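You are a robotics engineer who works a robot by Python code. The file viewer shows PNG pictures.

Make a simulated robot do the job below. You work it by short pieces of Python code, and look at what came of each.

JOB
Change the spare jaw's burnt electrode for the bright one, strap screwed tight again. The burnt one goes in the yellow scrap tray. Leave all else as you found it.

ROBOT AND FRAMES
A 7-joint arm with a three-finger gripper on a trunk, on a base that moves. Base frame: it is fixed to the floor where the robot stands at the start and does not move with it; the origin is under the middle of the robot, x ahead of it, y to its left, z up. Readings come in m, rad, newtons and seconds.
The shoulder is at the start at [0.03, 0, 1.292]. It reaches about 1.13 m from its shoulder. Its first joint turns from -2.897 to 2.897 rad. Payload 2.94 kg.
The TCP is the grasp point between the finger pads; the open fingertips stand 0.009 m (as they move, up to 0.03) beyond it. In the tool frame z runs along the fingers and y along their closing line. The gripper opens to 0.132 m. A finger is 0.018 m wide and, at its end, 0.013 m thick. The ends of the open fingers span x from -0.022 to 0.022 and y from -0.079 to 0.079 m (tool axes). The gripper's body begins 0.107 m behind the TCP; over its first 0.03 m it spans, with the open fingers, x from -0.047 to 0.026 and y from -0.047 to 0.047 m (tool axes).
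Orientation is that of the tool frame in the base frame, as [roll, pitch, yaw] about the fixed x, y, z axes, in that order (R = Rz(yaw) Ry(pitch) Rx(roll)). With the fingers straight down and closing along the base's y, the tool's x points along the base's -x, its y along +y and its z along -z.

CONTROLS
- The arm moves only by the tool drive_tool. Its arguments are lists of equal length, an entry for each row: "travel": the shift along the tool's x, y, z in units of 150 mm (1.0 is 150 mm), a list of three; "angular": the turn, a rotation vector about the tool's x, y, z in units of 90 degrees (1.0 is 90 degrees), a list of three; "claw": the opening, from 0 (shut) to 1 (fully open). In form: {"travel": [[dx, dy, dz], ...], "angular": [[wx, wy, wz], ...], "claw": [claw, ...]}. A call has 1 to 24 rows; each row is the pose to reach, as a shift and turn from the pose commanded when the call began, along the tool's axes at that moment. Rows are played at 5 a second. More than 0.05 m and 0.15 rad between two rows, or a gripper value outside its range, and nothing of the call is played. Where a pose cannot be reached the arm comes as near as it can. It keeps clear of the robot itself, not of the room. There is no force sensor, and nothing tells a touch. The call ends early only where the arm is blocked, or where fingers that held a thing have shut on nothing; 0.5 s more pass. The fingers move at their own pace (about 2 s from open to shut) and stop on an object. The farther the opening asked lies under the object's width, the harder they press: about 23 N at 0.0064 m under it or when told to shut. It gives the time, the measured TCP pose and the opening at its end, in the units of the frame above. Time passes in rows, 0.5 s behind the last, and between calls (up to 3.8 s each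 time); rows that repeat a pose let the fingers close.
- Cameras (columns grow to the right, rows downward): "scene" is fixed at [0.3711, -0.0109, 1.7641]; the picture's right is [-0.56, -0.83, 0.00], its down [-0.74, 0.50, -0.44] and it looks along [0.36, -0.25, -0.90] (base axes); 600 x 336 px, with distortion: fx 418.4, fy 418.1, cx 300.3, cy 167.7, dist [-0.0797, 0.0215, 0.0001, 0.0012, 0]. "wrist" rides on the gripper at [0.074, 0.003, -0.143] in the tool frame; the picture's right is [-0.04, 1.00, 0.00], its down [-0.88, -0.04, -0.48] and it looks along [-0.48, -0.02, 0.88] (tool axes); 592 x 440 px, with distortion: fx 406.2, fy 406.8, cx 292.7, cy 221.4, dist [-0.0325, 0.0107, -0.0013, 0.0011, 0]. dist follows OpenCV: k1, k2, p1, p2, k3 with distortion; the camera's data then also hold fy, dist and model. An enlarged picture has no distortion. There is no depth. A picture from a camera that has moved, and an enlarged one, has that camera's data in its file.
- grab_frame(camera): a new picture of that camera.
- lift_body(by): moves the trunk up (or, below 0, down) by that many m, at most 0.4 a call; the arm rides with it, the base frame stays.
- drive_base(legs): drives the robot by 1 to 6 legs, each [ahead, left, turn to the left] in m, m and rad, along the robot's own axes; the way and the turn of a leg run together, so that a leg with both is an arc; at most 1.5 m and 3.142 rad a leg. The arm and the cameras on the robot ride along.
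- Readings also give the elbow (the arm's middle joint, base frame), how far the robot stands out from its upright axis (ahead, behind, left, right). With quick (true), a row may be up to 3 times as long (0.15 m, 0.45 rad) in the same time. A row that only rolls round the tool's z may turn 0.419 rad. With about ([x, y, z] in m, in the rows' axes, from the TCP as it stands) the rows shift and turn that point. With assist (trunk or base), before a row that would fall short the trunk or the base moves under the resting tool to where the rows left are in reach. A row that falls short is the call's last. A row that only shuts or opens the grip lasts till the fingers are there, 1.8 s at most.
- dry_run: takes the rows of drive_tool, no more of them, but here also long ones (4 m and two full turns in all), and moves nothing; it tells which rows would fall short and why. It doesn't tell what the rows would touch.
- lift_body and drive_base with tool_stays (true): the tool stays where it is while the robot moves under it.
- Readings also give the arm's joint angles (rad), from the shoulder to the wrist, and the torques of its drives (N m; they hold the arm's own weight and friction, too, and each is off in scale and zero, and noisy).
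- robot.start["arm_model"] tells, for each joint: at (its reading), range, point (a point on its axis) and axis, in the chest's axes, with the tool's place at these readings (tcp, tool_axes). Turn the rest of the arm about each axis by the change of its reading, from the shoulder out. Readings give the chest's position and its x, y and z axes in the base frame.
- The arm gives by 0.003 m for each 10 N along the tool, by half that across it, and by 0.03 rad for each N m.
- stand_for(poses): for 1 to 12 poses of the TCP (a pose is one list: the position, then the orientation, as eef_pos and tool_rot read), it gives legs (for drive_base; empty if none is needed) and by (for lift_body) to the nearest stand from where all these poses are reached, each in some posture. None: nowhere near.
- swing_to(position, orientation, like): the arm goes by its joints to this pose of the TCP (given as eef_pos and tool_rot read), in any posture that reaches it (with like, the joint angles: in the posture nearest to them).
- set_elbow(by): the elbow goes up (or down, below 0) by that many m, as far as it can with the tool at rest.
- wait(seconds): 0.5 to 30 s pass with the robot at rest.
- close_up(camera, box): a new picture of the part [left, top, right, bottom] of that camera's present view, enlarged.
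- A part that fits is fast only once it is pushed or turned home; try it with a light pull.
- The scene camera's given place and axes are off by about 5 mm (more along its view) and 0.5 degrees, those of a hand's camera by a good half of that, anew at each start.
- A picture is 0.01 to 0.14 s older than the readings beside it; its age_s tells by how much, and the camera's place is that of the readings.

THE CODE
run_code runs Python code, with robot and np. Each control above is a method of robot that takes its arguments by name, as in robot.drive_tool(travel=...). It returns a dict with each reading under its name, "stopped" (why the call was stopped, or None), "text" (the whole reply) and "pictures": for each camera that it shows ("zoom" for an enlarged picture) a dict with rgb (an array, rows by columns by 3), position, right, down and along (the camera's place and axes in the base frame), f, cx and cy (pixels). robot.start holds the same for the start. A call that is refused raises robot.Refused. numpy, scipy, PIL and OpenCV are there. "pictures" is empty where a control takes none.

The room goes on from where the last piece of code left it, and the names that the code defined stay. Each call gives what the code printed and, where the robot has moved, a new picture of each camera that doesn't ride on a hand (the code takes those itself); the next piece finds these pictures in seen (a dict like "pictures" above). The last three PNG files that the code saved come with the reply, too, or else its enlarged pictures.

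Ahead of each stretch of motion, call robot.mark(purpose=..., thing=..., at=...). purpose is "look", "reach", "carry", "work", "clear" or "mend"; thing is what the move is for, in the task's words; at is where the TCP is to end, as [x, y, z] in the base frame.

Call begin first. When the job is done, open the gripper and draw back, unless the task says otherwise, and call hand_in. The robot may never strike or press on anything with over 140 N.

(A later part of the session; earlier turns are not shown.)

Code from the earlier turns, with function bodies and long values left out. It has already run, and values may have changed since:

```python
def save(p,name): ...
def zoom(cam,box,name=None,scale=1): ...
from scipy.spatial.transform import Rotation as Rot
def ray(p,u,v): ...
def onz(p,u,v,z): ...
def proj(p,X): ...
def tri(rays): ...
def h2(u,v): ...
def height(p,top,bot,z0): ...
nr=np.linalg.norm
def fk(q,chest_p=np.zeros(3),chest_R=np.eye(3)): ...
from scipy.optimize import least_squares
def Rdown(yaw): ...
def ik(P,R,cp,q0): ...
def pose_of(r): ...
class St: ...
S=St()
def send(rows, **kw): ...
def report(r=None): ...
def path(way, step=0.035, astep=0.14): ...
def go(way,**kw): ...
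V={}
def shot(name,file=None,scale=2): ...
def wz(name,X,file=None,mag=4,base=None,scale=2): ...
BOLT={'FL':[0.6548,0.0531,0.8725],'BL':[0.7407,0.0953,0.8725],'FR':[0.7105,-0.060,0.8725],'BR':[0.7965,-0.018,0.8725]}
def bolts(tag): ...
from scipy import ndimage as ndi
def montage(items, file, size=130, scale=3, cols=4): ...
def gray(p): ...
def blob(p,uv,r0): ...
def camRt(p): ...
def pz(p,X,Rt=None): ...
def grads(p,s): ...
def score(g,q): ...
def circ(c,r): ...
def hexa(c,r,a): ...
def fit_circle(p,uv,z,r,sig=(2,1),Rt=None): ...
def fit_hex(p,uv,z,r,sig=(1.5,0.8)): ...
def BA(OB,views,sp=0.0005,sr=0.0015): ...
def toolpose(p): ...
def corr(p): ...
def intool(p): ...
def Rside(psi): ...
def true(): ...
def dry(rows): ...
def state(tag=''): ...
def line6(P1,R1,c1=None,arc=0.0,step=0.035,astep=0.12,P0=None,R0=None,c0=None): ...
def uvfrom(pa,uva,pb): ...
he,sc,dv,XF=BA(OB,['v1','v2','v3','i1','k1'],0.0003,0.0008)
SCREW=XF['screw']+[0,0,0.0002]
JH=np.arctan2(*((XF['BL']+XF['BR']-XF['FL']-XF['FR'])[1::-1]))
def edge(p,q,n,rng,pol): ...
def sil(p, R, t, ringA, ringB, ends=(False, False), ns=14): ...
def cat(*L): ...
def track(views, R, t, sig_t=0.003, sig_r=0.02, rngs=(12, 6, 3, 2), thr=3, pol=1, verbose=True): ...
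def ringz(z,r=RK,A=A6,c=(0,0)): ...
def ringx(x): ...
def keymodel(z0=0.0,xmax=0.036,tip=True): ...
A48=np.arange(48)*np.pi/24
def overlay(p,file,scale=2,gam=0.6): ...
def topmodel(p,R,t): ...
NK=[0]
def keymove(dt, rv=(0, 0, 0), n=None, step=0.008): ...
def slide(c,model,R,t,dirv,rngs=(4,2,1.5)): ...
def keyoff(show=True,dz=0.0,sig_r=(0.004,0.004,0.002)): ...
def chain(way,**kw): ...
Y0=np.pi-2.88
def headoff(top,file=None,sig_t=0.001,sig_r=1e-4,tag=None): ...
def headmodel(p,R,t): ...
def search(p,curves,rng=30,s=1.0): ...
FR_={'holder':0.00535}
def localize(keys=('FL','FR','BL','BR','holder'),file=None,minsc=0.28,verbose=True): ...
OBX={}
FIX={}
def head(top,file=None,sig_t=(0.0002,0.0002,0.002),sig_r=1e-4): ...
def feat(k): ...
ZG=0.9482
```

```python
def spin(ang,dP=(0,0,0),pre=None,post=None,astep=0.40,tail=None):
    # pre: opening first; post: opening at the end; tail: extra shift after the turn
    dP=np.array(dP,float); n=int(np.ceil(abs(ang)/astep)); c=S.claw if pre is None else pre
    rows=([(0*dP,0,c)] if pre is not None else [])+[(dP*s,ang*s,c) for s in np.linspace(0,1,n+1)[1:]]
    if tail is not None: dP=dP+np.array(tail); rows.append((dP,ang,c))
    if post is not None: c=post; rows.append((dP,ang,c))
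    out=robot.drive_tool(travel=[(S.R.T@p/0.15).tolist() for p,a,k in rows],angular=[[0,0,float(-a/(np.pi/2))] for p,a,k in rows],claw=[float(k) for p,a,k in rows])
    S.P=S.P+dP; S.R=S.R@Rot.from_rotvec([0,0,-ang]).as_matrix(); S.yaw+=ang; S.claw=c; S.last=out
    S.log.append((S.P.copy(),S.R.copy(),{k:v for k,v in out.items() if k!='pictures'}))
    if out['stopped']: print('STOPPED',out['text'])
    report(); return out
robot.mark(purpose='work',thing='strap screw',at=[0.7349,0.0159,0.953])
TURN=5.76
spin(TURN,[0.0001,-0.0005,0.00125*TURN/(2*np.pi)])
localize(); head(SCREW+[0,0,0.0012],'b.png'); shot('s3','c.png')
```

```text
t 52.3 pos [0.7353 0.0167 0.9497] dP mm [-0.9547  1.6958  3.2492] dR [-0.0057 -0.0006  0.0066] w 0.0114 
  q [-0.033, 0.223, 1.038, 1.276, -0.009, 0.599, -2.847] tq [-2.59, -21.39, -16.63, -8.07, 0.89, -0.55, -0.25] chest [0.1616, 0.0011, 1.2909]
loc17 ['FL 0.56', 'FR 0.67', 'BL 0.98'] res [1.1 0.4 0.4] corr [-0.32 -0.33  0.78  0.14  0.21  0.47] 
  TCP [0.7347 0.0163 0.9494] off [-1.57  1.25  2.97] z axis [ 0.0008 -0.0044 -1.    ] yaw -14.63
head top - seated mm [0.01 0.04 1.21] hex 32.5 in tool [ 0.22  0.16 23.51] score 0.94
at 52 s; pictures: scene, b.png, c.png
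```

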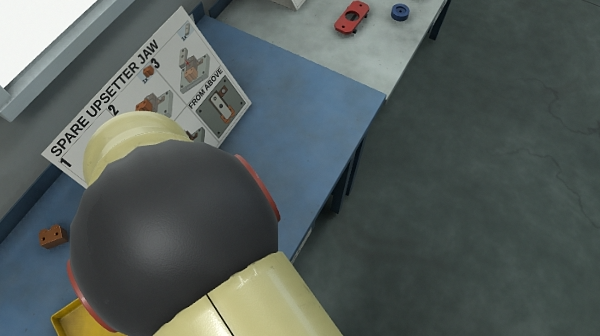

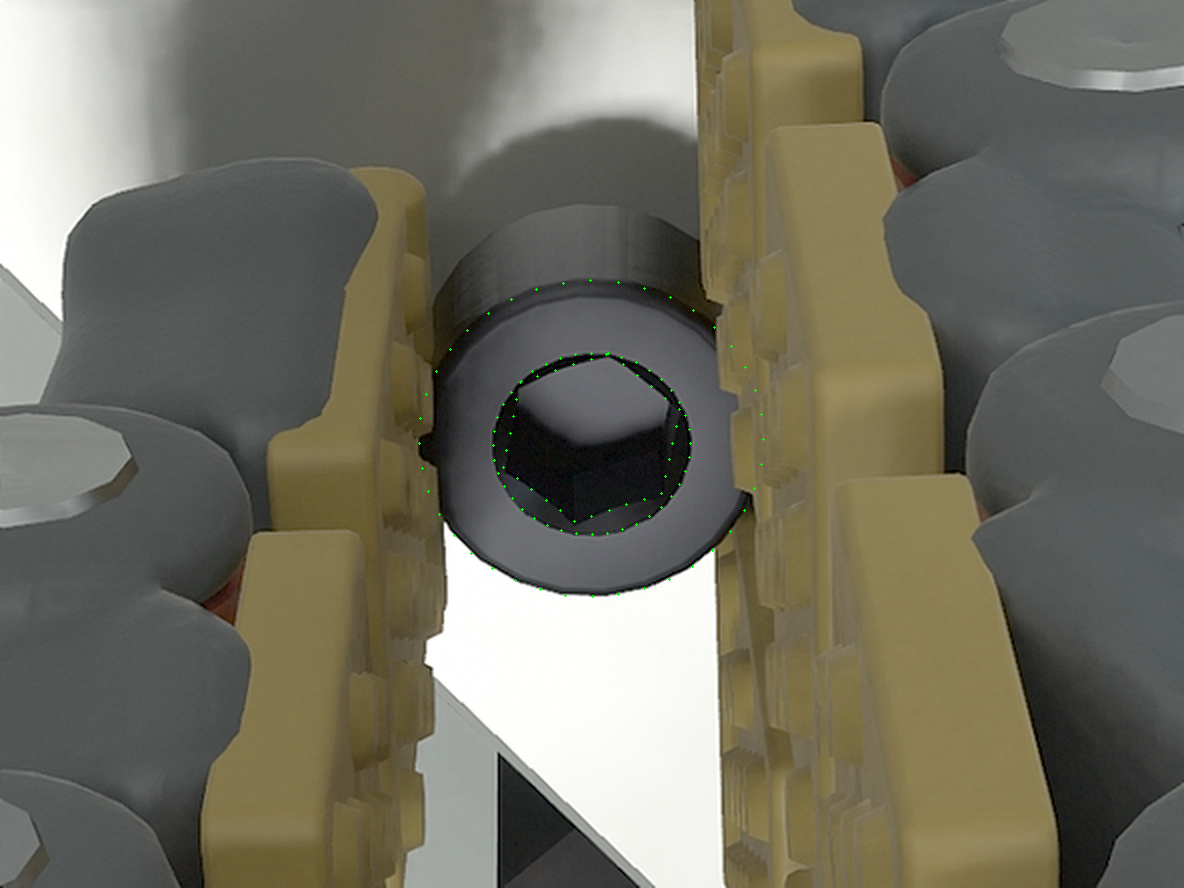

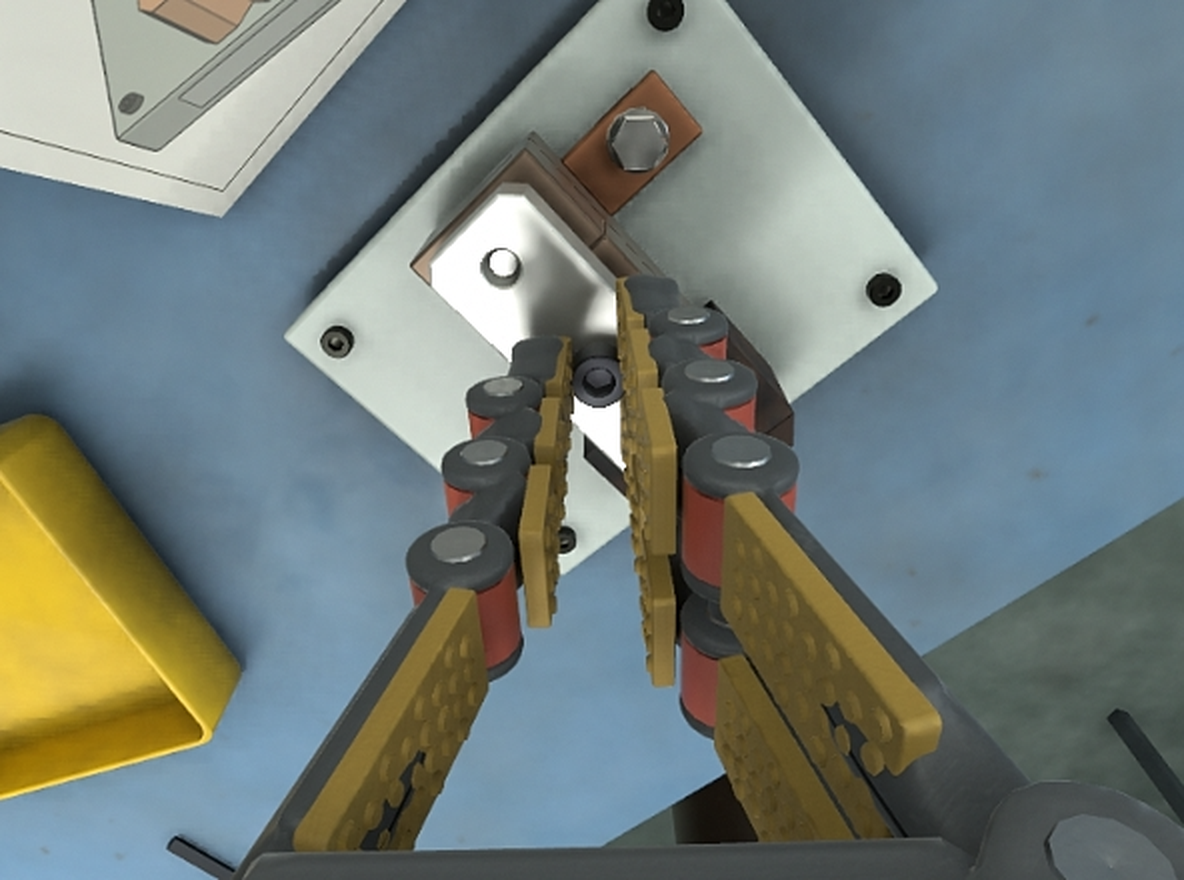

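```python
PITCH=0.00125; rise=0.00125; RS=PITCH*TURN/(2*np.pi)
def cycle(back=(0,0,0)):
    global rise
    spin(-TURN,back,pre=0.16)
    localize(); X,a=head(SCREW+[0,0,rise],'a.png'); r0=X[2]-SCREW[2]
    e=np.r_[(SCREW-S.tP)[:2],0]; print('free offset mm',e*1e3)
    spin(TURN,np.clip(e*0.7,-0.001,0.001)+[0,0,RS+0.0007],pre=0.0)
    localize(); X,a=head(SCREW+[0,0,r0+RS],'b.png'); rise=X[2]-SCREW[2]
    print('=== rise',r0*1e3,'->',rise*1e3); return rise-r0
g=cycle()
if 0.0008<g<0.0015: g=cycle((0,0,-0.0007))
```

```text
t 56.6 pos [0.7364 0.018  0.9502] dP mm [0.1453 2.9958 3.7492] dR [-0.0017  0.0006 -0.0016] w 0.0215 
  q [-0.031, 0.264, 0.962, 1.333, 0.002, 0.578, 2.909] tq [-0.32, -22.68, -16.63, -7.98, -0.02, -0.38, -0.36] chest [0.1621, 0.0013, 1.2898]
loc19 ['FL 0.14', 'FR 0.71', 'BL 1.10', 'BR 0.71', 'holder 1.23'] res [0.4 0.3 0.3 0.5] corr [-0.6  -0.58  0.13  0.64  0.54 -0.61] 
  TCP [0.7358 0.0165 0.9488] off [-0.46  1.48  2.34] z axis [-0.001  -0.0008 -1.    ] yaw 15.03
head top - seated mm [-0.01  0.06  1.16] hex 32.5 in tool [-1.02  0.25 22.94] score 1.03
free offset mm [-0.9287 -0.585   0.    ]
t 60.9 pos [0.7337 0.0173 0.9515] dP mm [-1.9046  2.7053  3.2033] dR [-0.0021  0.0016  0.0006] w 0.0094 
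  q [-0.028, 0.29, 0.904, 1.382, 0.003, 0.562, -2.855] tq [2.29, -22.44, -17.02, -8.14, -0.33, -0.22, -0.13] chest [0.1616, 0.0015, 1.2905]
loc21 ['FL 0.55', 'FR 0.61', 'BL 0.95'] res [1.8 0.5 1.2] corr [-0.22  0.02 -0.61 -1.27  0.6  -3.95] 
  TCP [0.7343 0.017  0.9506] off [-1.32  2.37  2.29] z axis [-0.0024 -0.0025 -1.    ] yaw -15.12
head top - seated mm [0.09 0.31 2.47] hex 48.0 in tool [ 0.88  0.48 23.42] score 0.84
=== rise 1.1554780305664814 -> 2.474671670083084
t 65.2 pos [0.7348 0.0161 0.9508] dP mm [-0.8046  1.5053  3.2033] dR [-0.0055 -0.0014 -0.0006] w 0.0207 
  q [-0.028, 0.312, 0.86, 1.417, -0.002, 0.546, 2.909] tq [-0.46, -22.25, -16.34, -7.89, 0.0, -0.23, -0.29] chest [0.1625, 0.0013, 1.2904]
loc23 ['FL 0.19', 'FR 0.69', 'BL 1.07', 'BR 0.72', 'holder 1.25'] res [0.4 0.2 0.1 0.1] corr [-0.18  0.5  -0.43  0.35 -0.14 -0.17] 
  TCP [0.7345 0.0148 0.9502] off [-1.14  0.19  2.6 ] z axis [ 0.0001 -0.0013 -1.    ] yaw 15.01
head top - seated mm [-0.    0.01  2.27] hex 49.5 in tool [ 0.67 -1.01 23.22] score 1.00
free offset mm [0.3938 1.1156 0.    ]
t 69.5 pos [0.7346 0.0178 0.9512] dP mm [-1.2803  2.4244  1.7574] dR [-0.0053 -0.0027  0.0066] w 0.011 
  q [-0.033, 0.33, 0.824, 1.445, -0.003, 0.536, -2.85] tq [-1.7, -25.05, -18.43, -8.95, 0.61, -0.71, -0.31] chest [0.1632, 0.0003, 1.2902]
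loc25 ['FL 0.59', 'FR 0.67', 'BL 0.96'] res [1.2 0.2 0.5] corr [-0.41 -1.27 -0.22 -0.65  0.43 -1.24] 
  TCP [0.7343 0.0168 0.9509] off [-1.58  1.47  1.51] z axis [ 0.0009 -0.0023 -1.    ] yaw -14.59
head top - seated mm [0.01 0.04 3.47] hex 17.0 in tool [ 0.75  0.69 22.78] score 0.91
=== rise 2.2716706579798407 -> 3.469496079089862
at 70 s; pictures: scene, a.png, b.png
```

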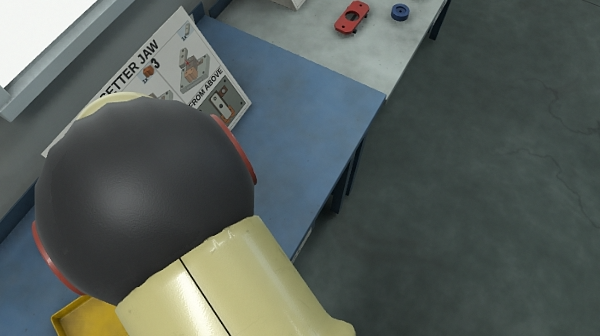

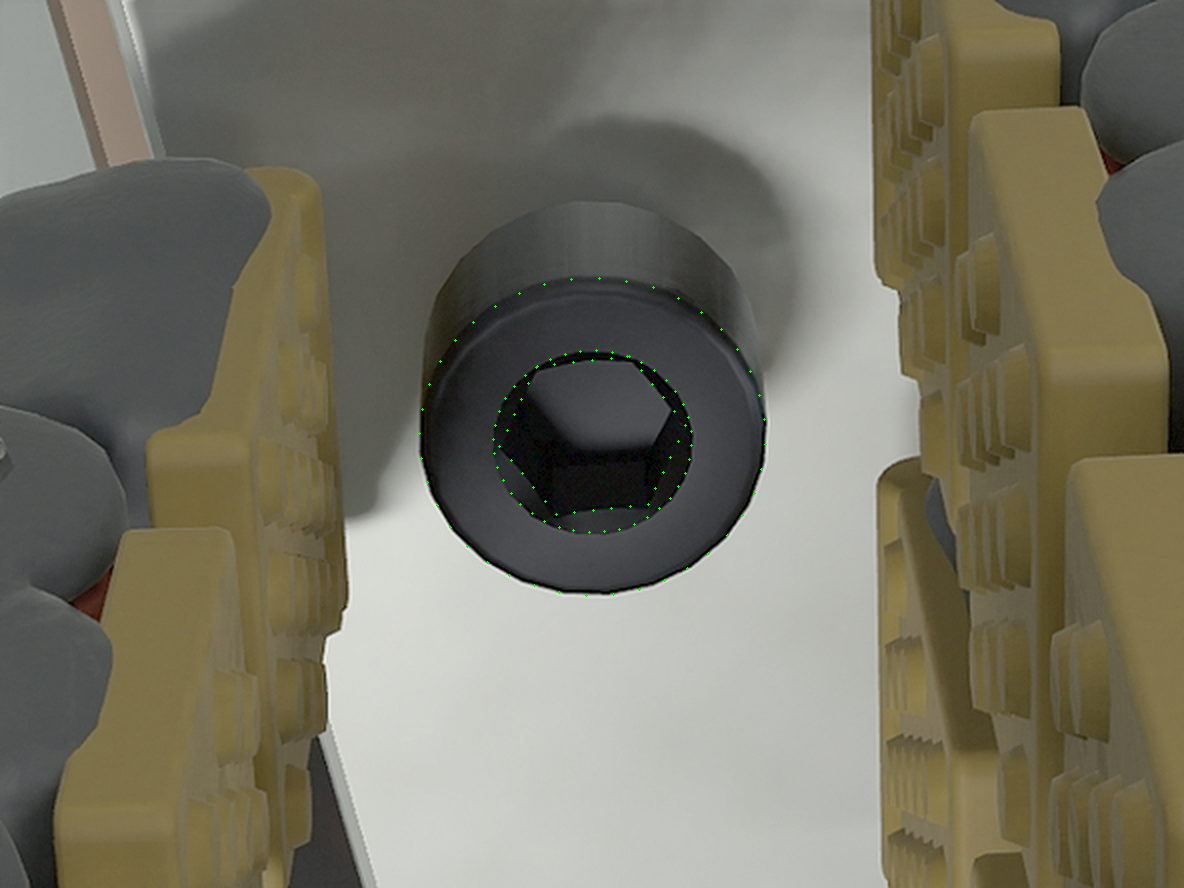

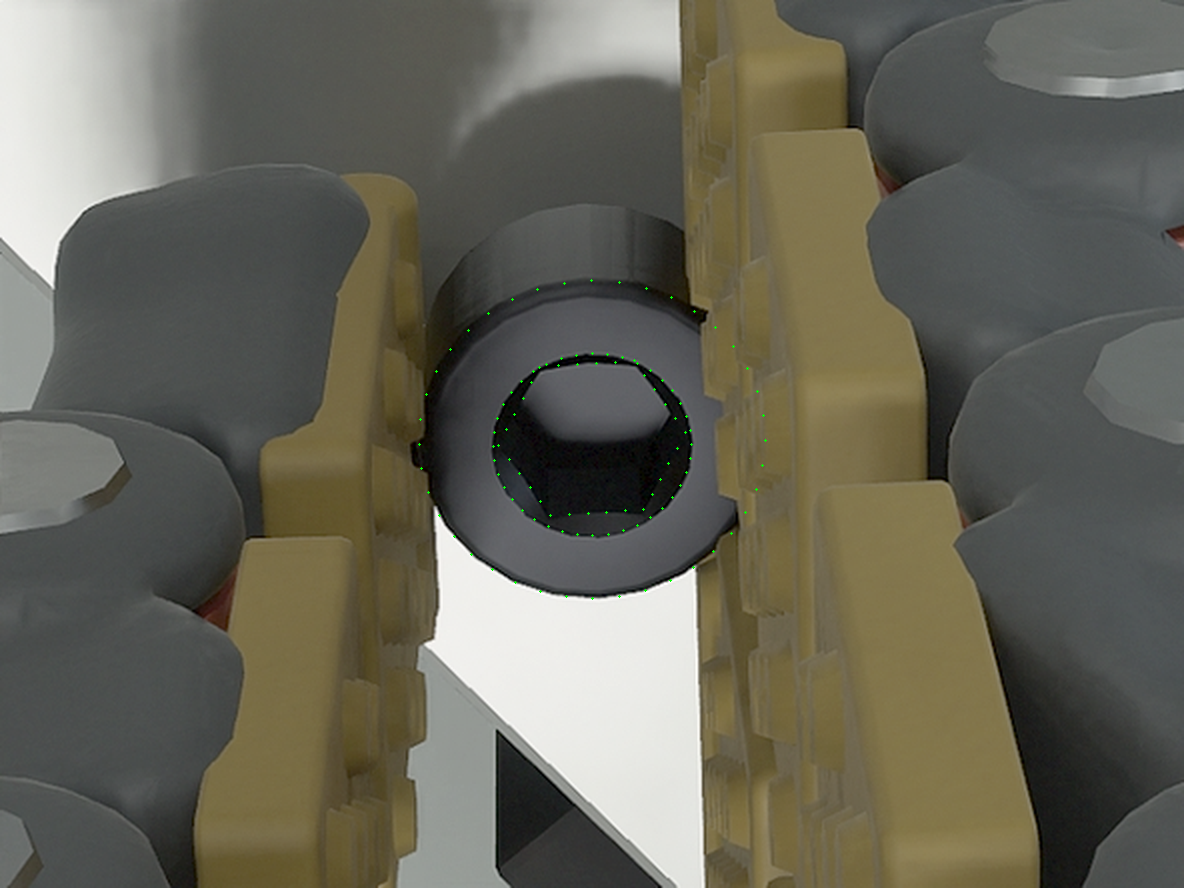

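```python
def cycle(back=(0,0,0)):
    global rise
    spin(-TURN,back,pre=0.16)
    localize(); X,a=head(SCREW+[0,0,rise],'a.png'); r0=X[2]-SCREW[2]
    e=np.r_[(SCREW-S.tP)[:2],0]; print('free offset mm',e*1e3)
    spin(TURN,np.clip(e*0.25,-0.001,0.001)+[0,0,RS+0.0007],pre=0.0)
    localize(); X,a=head(SCREW+[0,0,r0+RS],'b.png'); rise=X[2]-SCREW[2]
    print('=== rise',r0*1e3,'->',rise*1e3); return rise-r0
g=cycle((0,-0.0006,-0.0005))
if 0.0008<g<0.00145: g=cycle((0,0,-0.0007))
```

```text
t 73.6 pos [0.7353 0.017  0.9516] dP mm [-0.5803  2.2244  2.6574] dR [-0.0017  0.0006 -0.0056] w 0.0208 
  q [-0.03, 0.346, 0.791, 1.466, 0.003, 0.532, 2.911] tq [-0.48, -23.04, -15.77, -7.46, -0.01, -0.37, -0.36] chest [0.1623, 0.0011, 1.2899]
loc27 ['FL 0.15', 'FR 0.71', 'BL 1.12', 'BR 0.76', 'holder 1.23'] res [0.3 0.2 0.2 0.2] corr [ 0.34 -0.21  0.57 -0.01 -0.24  0.55] 
  TCP [0.7351 0.0156 0.9518] off [-0.78  0.81  2.88] z axis [-0.0006  0.001  -1.    ] yaw 14.79
head top - seated mm [ 0.01 -0.02  3.49] hex 16.0 in tool [-0.14 -0.32 23.63] score 1.03
free offset mm [-0.2346  0.3181  0.    ]
t 77.9 pos [0.7348 0.0182 0.9533] dP mm [-1.0216  3.3449  2.5115] dR [-0.0021  0.0016  0.0016] w 0.0097 
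  q [-0.031, 0.356, 0.771, 1.48, 0.002, 0.531, -2.852] tq [-1.74, -23.83, -18.43, -9.54, 0.32, -1.14, -0.23] chest [0.1615, -0.0006, 1.2911]
loc29 ['FL 0.48', 'FR 0.67', 'BL 0.97'] res [1.1 0.6 0.5] corr [0.25 0.74 0.23 0.61 0.28 0.9 ] 
  TCP [0.7341 0.0165 0.9529] off [-1.7   1.66  2.14] z axis [-0.0017  0.0008 -1.    ] yaw -14.87
head top - seated mm [-0.02 -0.06  4.68] hex 48.0 in tool [ 0.91  0.48 23.55] score 0.85
=== rise 3.4888600262155123 -> 4.676039989640501
t 82.4 pos [0.7348 0.0183 0.9528] dP mm [-1.0216  3.4449  2.7115] dR [ 0.0032 -0.0022 -0.0016] w 0.0208 
  q [-0.028, 0.351, 0.773, 1.484, 0.012, 0.527, 2.899] tq [1.01, -23.23, -16.16, -7.51, 0.0, -0.22, -0.33] chest [0.1615, 0.0002, 1.2886]
loc31 ['FL 0.14', 'FR 0.67', 'BL 1.08', 'BR 0.70', 'holder 1.23'] res [0.3 0.2 0.2 0.2] corr [ 0.29 -0.47 -0.66  0.07 -0.19  0.33] 
  TCP [0.7344 0.0164 0.9523] off [-1.39  1.59  2.2 ] z axis [ 0.0011  0.0052 -1.    ] yaw 14.91
head top - seated mm [ 0.   -0.    4.58] hex 46.0 in tool [ 0.22  0.75 23.  ] score 1.03
free offset mm [ 0.426  -0.5457  0.    ]
t 86.8 pos [0.7354 0.0181 0.9541] dP mm [-0.5281  3.3813  2.1655] dR [-0.0043 -0.003   0.0026] w 0.0108 
  q [-0.031, 0.356, 0.757, 1.494, -0.003, 0.525, -2.847] tq [-0.43, -23.31, -16.9, -8.56, 0.04, -0.43, -0.26] chest [0.1615, 0.0003, 1.2886]
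loc33 ['FL 0.67', 'FR 0.64', 'BL 0.96'] res [1.4 0.7 0.9] corr [-0.78  0.96 -0.01  0.74  0.88  0.77] 
  TCP [0.7344 0.0166 0.9541] off [-1.57  1.86  2.14] z axis [ 0.0016 -0.0013 -1.    ] yaw -14.92
head top - seated mm [-0.02 -0.07  6.05] hex 9.5 in tool [ 0.61  0.58 23.32] score 0.92
=== rise 4.583860178804411 -> 6.051591918555532
at 87 s; pictures: scene, a.png, b.png
```

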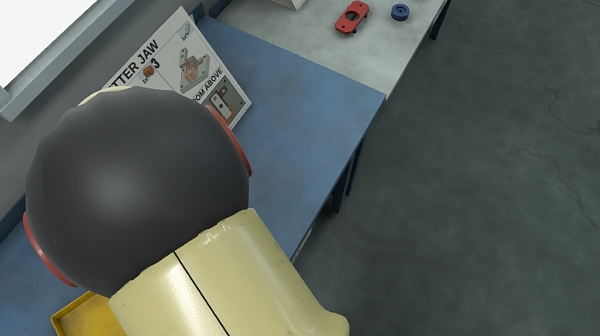

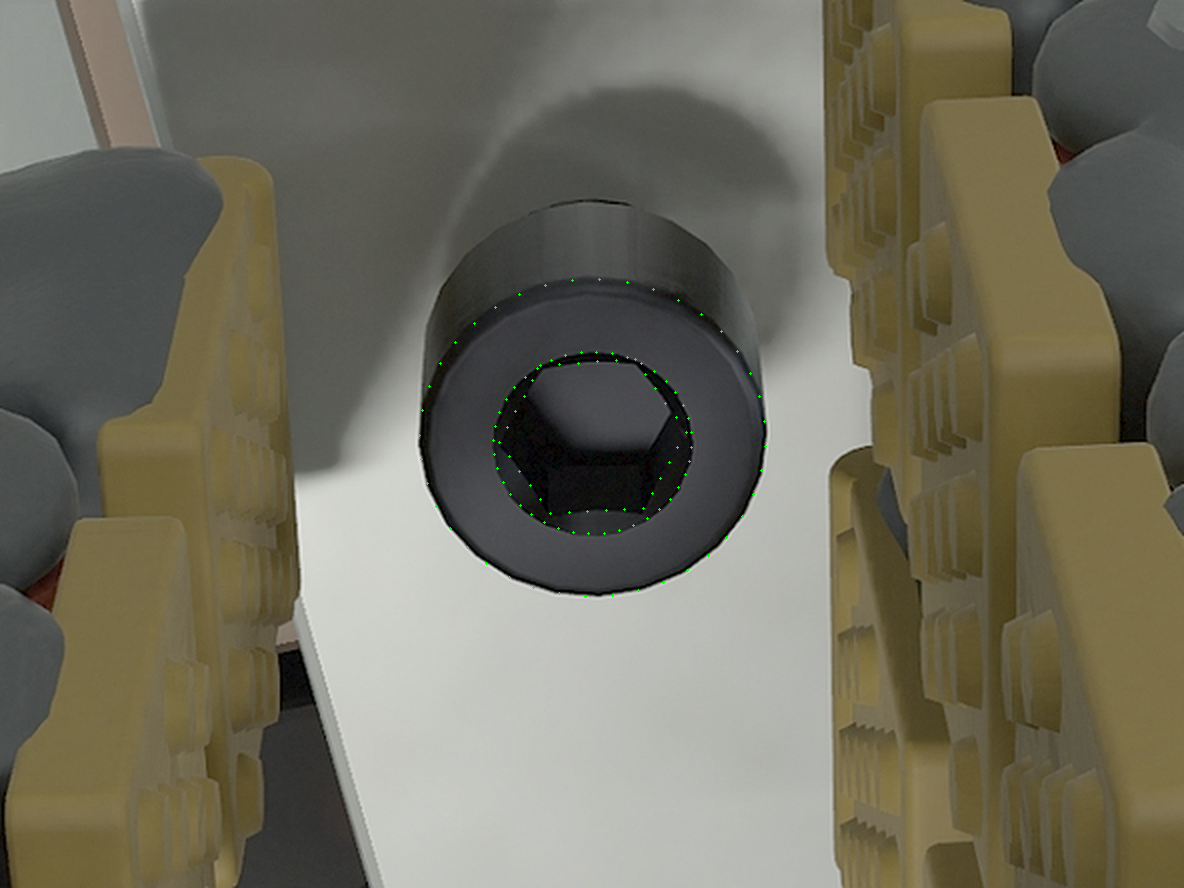

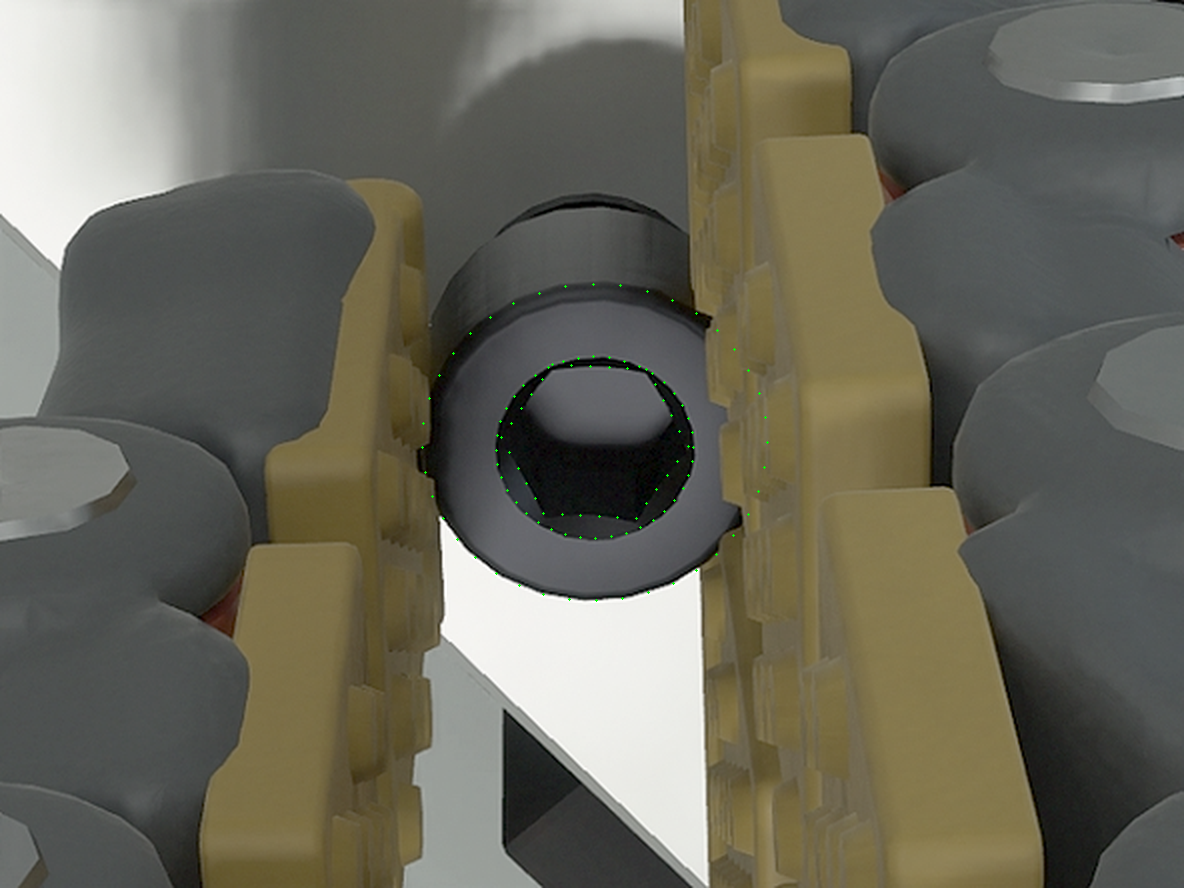

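```python
send(line6(S.P+[0,0,0.002],S.R)); report()
localize(); X,a=head(SCREW+[0,0,0.0075],'b.png')
```

```text
t 87.1 pos [0.7354 0.0181 0.9542] dP mm [-0.5281  3.3813  0.2655] dR [-0.0043 -0.003   0.0006] w 0.0108 
  q [-0.031, 0.356, 0.757, 1.494, -0.003, 0.525, -2.845] tq [-0.37, -25.03, -17.77, -8.68, -0.03, -0.72, -0.25] chest [0.1615, 0.0002, 1.2885]
loc35 ['FL 0.65', 'FR 0.63', 'BL 0.95'] res [0.9 0.8 0.6] corr [-0.71  0.96 -0.03  0.86  0.54  1.39] 
  TCP [0.7345 0.0165 0.954 ] off [-1.46  1.83  0.11] z axis [ 0.002  -0.0013 -1.    ] yaw -14.96
head top - seated mm [-0.02 -0.08  5.75] hex 7.0 in tool [ 0.5   0.59 23.6 ] score 0.92
at 87 s; pictures: scene, b.png
```

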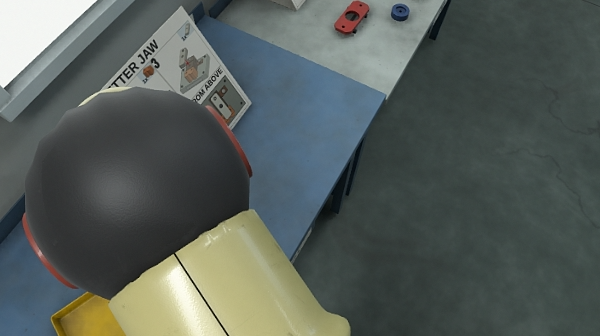

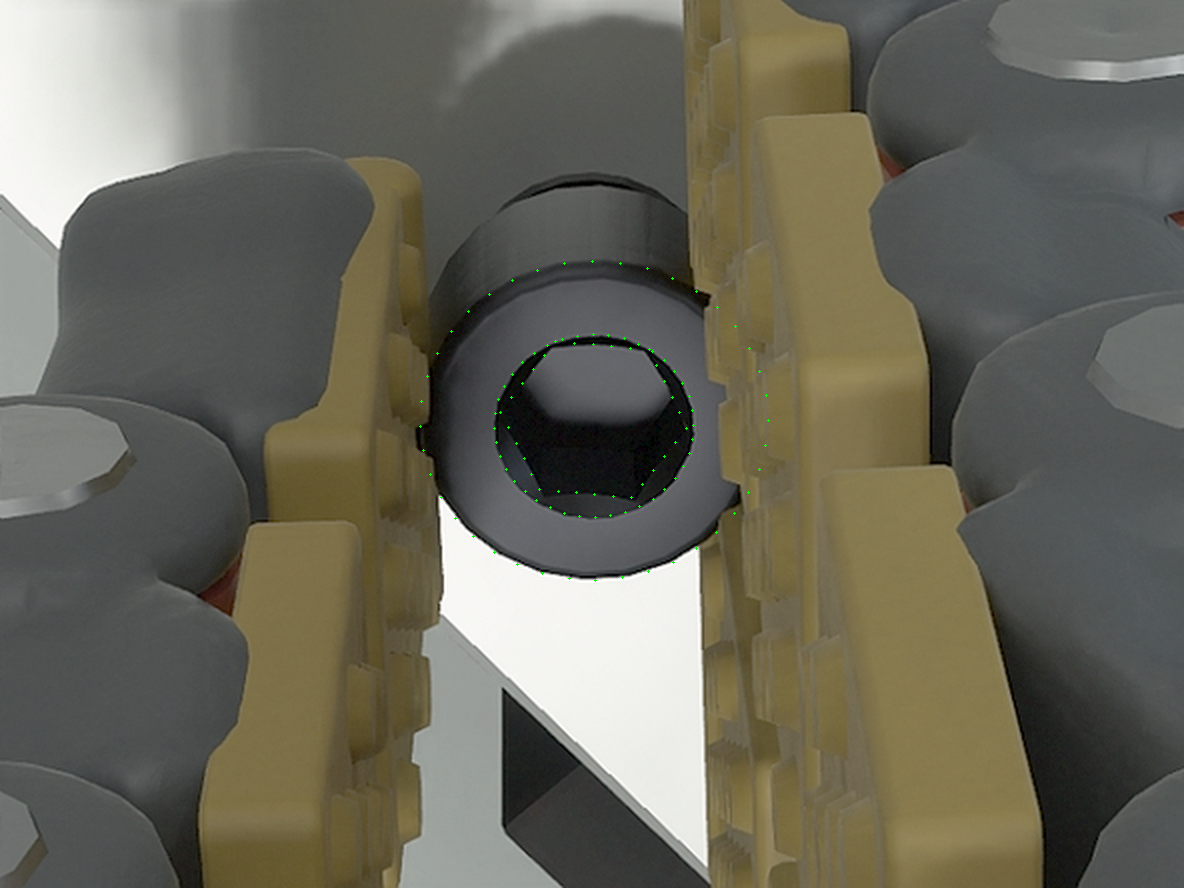

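```python
rise=0.00575
def cycle(back=(0,0,0),bias=0.0012):
    global rise
    spin(-TURN,back,pre=0.16)
    localize(); X,a=head(SCREW+[0,0,rise],'a.png'); r0=X[2]-SCREW[2]
    e=np.r_[(SCREW-S.tP)[:2],0]; print('free offset mm',e*1e3)
    spin(TURN,np.clip(e*0.25,-0.001,0.001)+[0,0,RS+bias],pre=0.0)
    localize(); X,a=head(SCREW+[0,0,r0+RS],'b.png'); rise=X[2]-SCREW[2]
    print('=== rise',r0*1e3,'->',rise*1e3); return rise-r0
g=cycle((0,0,-0.0026))
```

```text
t 91.3 pos [0.7353 0.0175 0.9528] dP mm [-0.6281  2.7813  1.4655] dR [-0.0014 -0.0003 -0.0036] w 0.021 
  q [-0.03, 0.367, 0.742, 1.504, 0.0, 0.525, 2.913] tq [-0.26, -22.76, -16.09, -7.63, 0.0, -0.22, -0.38] chest [0.1615, 0.0002, 1.2886]
loc37 ['FL 0.14', 'FR 0.72', 'BL 1.06', 'BR 0.72', 'holder 1.26'] res [0.4 0.3 0.1 0. ] corr [-1.03 -0.04  0.49  0.44  0.04  1.94] 
  TCP [0.7346 0.0155 0.9537] off [-1.3   0.76  2.38] z axis [-0.0017 -0.0001 -1.    ] yaw 14.91
head top - seated mm [ 0.01 -0.04  5.72] hex 8.5 in tool [ 0.37 -0.29 23.3 ] score 1.04
free offset mm [0.2348 0.4189 0.    ]
t 95.6 pos [0.7357 0.0172 0.958 ] dP mm [-0.2868  2.3766  4.3196] dR [ 0.0017 -0.0046 -0.0024] w 0.0117 
  q [-0.03, 0.365, 0.733, 1.513, 0.005, 0.522, -2.854] tq [0.96, -23.42, -15.81, -7.32, 0.16, -0.36, -0.28] chest [0.1617, 0.0003, 1.2886]
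loc39 ['FL 0.75', 'FR 0.68', 'BL 0.98'] res [1.  0.7 0.7] corr [-0.27 -0.53  0.16  0.41  0.64  0.99] 
  TCP [0.7353 0.0168 0.9567] off [-0.68  1.97  3.02] z axis [ 0.0045  0.0006 -1.    ] yaw -15.06
head top - seated mm [0.35 1.18 8.51] hex 40.0 in tool [-0.27 -0.21 23.49] score 0.88
=== rise 5.715493243875991 -> 8.509512140375875
at 96 s; pictures: scene, a.png, b.png
```

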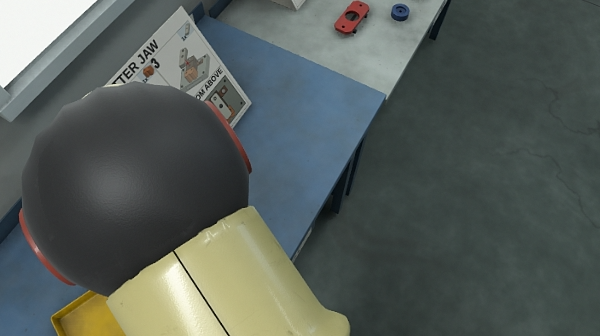

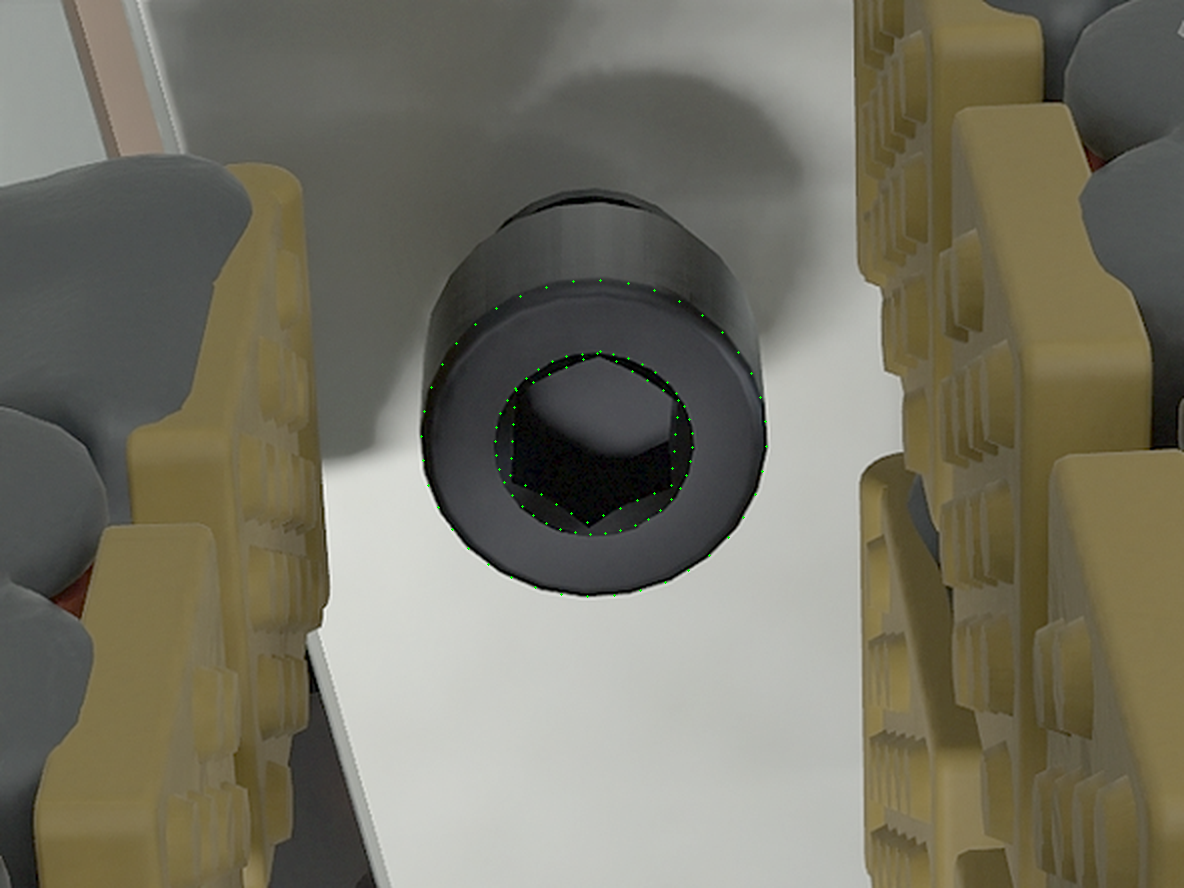

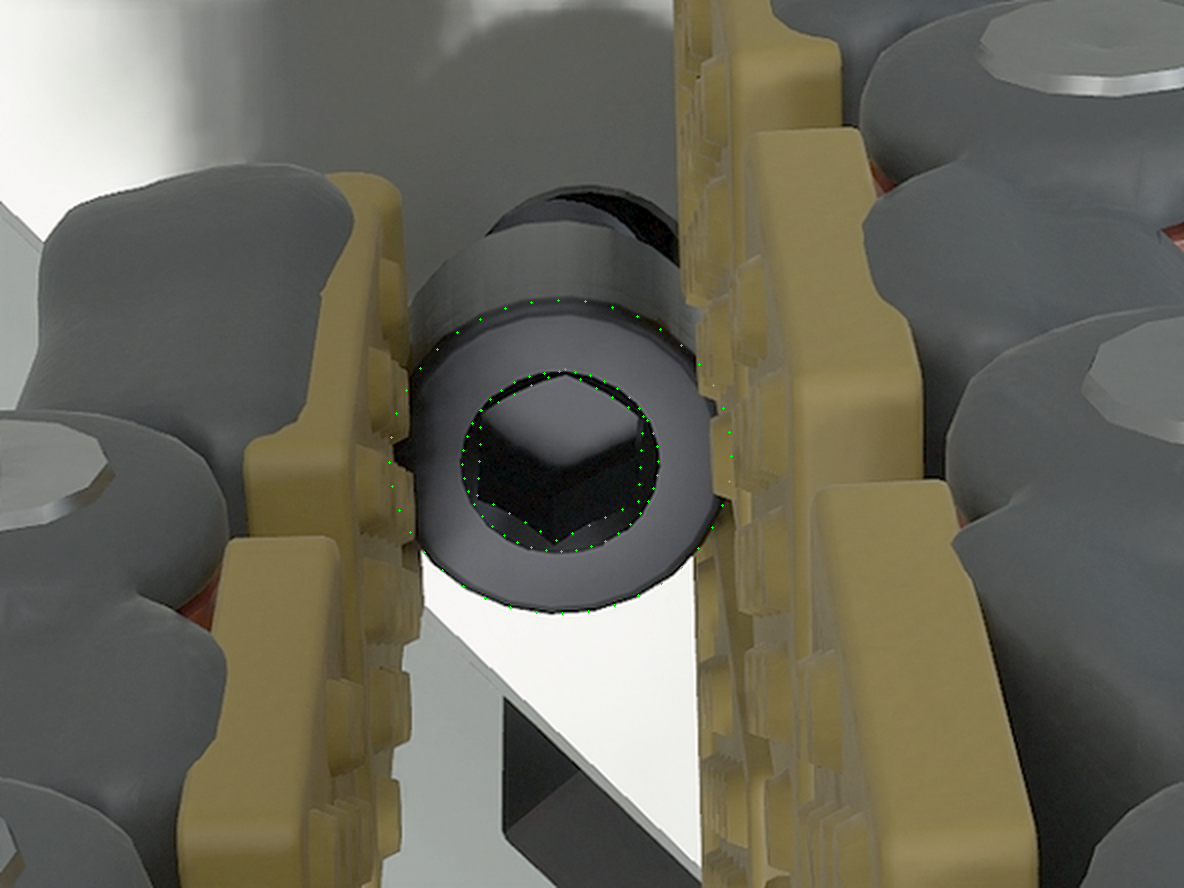

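```python
HOLD=XF['holder'].copy()
robot.mark(purpose='carry',thing='strap screw',at=[HOLD[0],HOLD[1],0.902])
S.tilt=Rot.from_rotvec([0.003,0.0015,0]).as_matrix()
go([(S.P+[-0.0002,-0.0008,0.006],None,0,0.006),(S.P+[-0.0002,-0.0008,0.026],None,0,0.01)])
localize(); wz('sh1',[299,178],'a.png',mag=6); shot('s4','b.png')
```

```text
t 97.3 pos [0.7359 0.0174 0.9828] dP mm [0.1132 3.3766 3.1196] dR [-0.0013 -0.0051 -0.0014] w 0.0117 
  q [-0.03, 0.302, 0.754, 1.506, 0.002, 0.571, -2.85] tq [0.09, -22.59, -16.32, -7.82, 0.01, -0.34, -0.26] chest [0.1615, 0.0001, 1.2886]
loc41 ['FL 0.56', 'FR 0.67', 'BL 1.00'] res [1.2 0.2 0.5] corr [-0.59  0.48  0.05  0.13  0.4  -0.27] 
  TCP [0.7346 0.0158 0.9819] off [-1.21  1.83  2.27] z axis [ 0.0014  0.0014 -1.    ] yaw -15.05
at 97 s; pictures: scene, a.png, b.png
```

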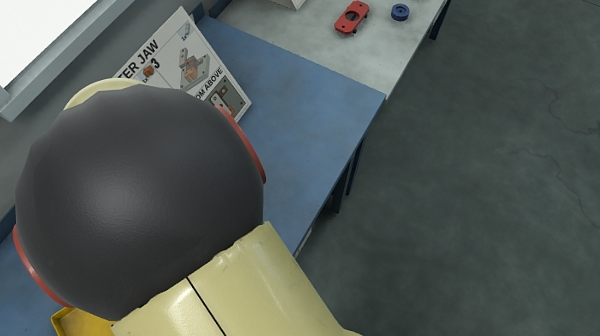

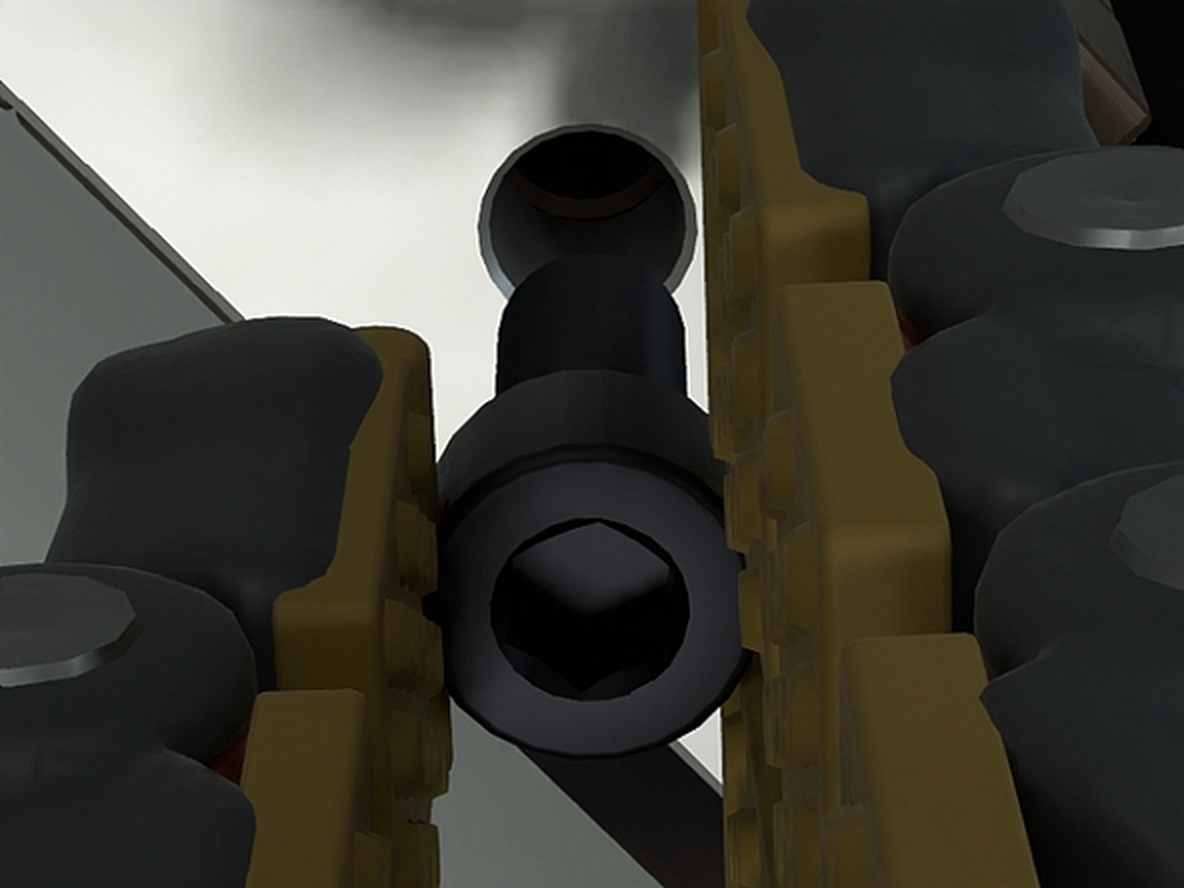

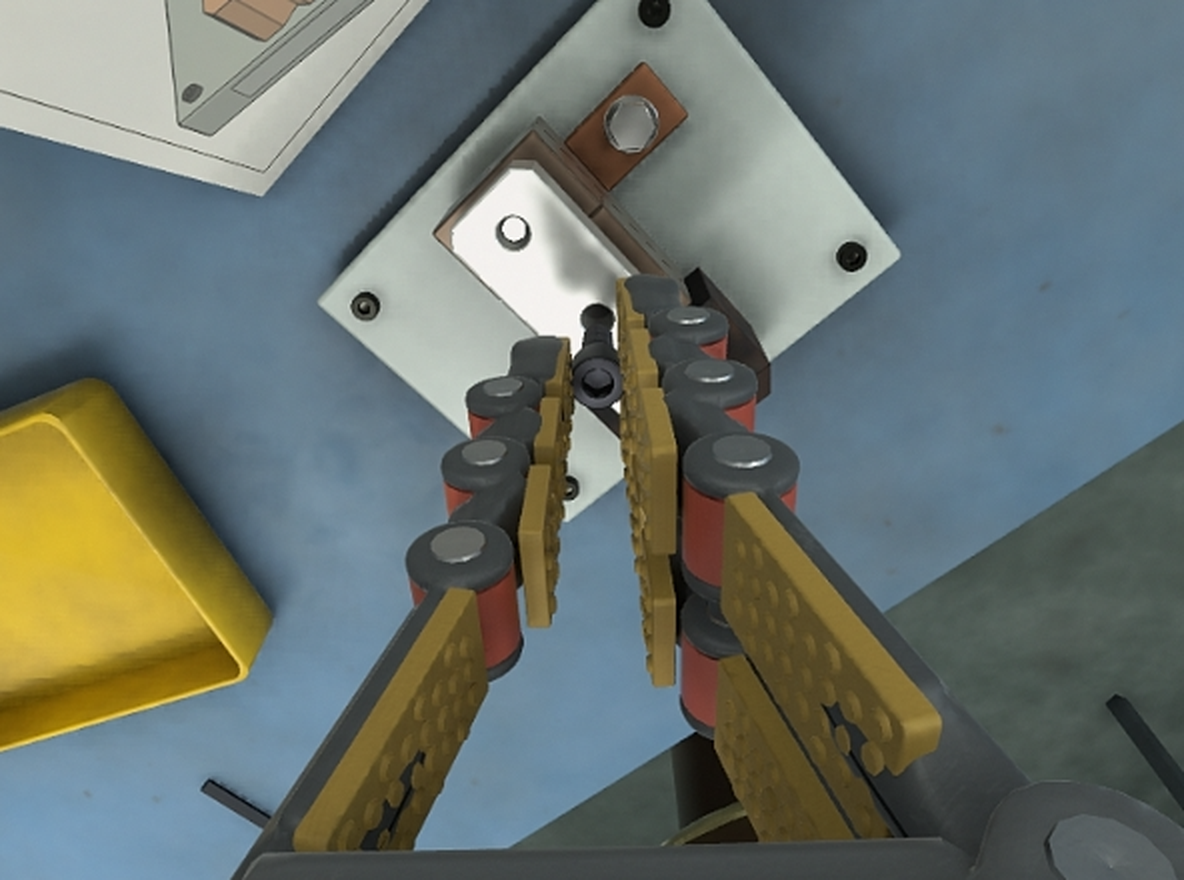

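```python
def inhand_screw(name,zt_=0.0235,L=None):
    F=intool(V[name]); top=np.array([0,0,zt_]); d,s=search(F,[circ(top,0.00372),circ(top+[0,0,0.0003],0.0065)],rng=35); X=onz(F,*(pz(F,top)[0]+d),zt_); return F,X
F,Xh=inhand_screw('sh1'); print('head top in tool',Xh*1e3)
Rflip=np.diag([1,-1,-1.])
def shank(L): return lambda p,R,t: (lambda P,N:(P[P[:,2]<-0.008-L+0.009],N[P[:,2]<-0.008-L+0.009]))(*sil(p,R,t,np.vstack([ringz(-0.008-L,0.0033,A48),ringz(-0.008-L+0.0007,0.004,A48)]),ringz(-0.008,0.004,A48),(True,False)))
for L in (0.018,0.019,0.020):
    R,t=track([(F,shank(L))],Rflip,Xh,sig_t=[0.002,0.002,1e-5],sig_r=1e-4,rngs=(15,6,3,2)); print(L,t*1e3)
q=S.fix(V['sh1']); print(fit_circle(q,h2(587,228),0.9167,0.0048))
S.tilt=Rot.from_rotvec([0.003,0.002,0]).as_matrix()
off=np.array([-0.0012,0.0010,0.0027])
go([(np.array([0.775,-0.035,0.978])-off,np.radians(318),0),(np.array([0.818,-0.084,0.950])-off,np.radians(290),0),(np.array([HOLD[0],HOLD[1],HOLD[2]+0.0515+0.006])-off,np.radians(275),0)],step=0.025)
localize(file='c.png'); wz('sh2',[299,178],'a.png',mag=6); shot('s5','b.png'); print((S.tP-HOLD)*1e3)
```

```text
head top in tool [-0.0174 -0.1666 23.5   ]
   n 42 med|r| 0.39 mean 0.24
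0.018 [ 0.9156  0.1388 23.5004]
   n 43 med|r| 0.29 mean 0.11
0.019 [ 0.5622  0.131  23.5003]
   n 41 med|r| 0.29 mean 0.01
0.02 [ 0.2067  0.1222 23.5001]
(array([293.4017, 114.1306]), array([0.7347, 0.0158, 0.9167]), np.float64(0.004947987734697664))
t 99.9 pos [ 0.8277 -0.0934  0.9241] dP mm [-1.4285  2.3279  4.6662] dR [-0.001  -0.0024 -0.0025] w 0.0117 
  q [0.148, 0.618, 0.656, 1.204, 0.003, 0.656, -1.806] tq [-0.11, -27.19, -17.64, -8.86, 0.01, -0.18, -0.37] chest [0.1634, -0.0003, 1.2881]
loc42 ['FL 0.05', 'FR 1.00', 'BL 0.10', 'BR 0.16', 'holder 0.57'] res [0.1 0.1] corr [-0.36  0.13  0.41  0.04  0.04  0.28] 
  TCP [ 0.8279 -0.0941  0.9234] off [-1.23  1.67  3.95] z axis [-0.0012  0.0023 -1.    ] yaw -85.06
[-0.0284  0.6746 58.7473]
at 100 s; pictures: scene, c.png, a.png, b.png
```

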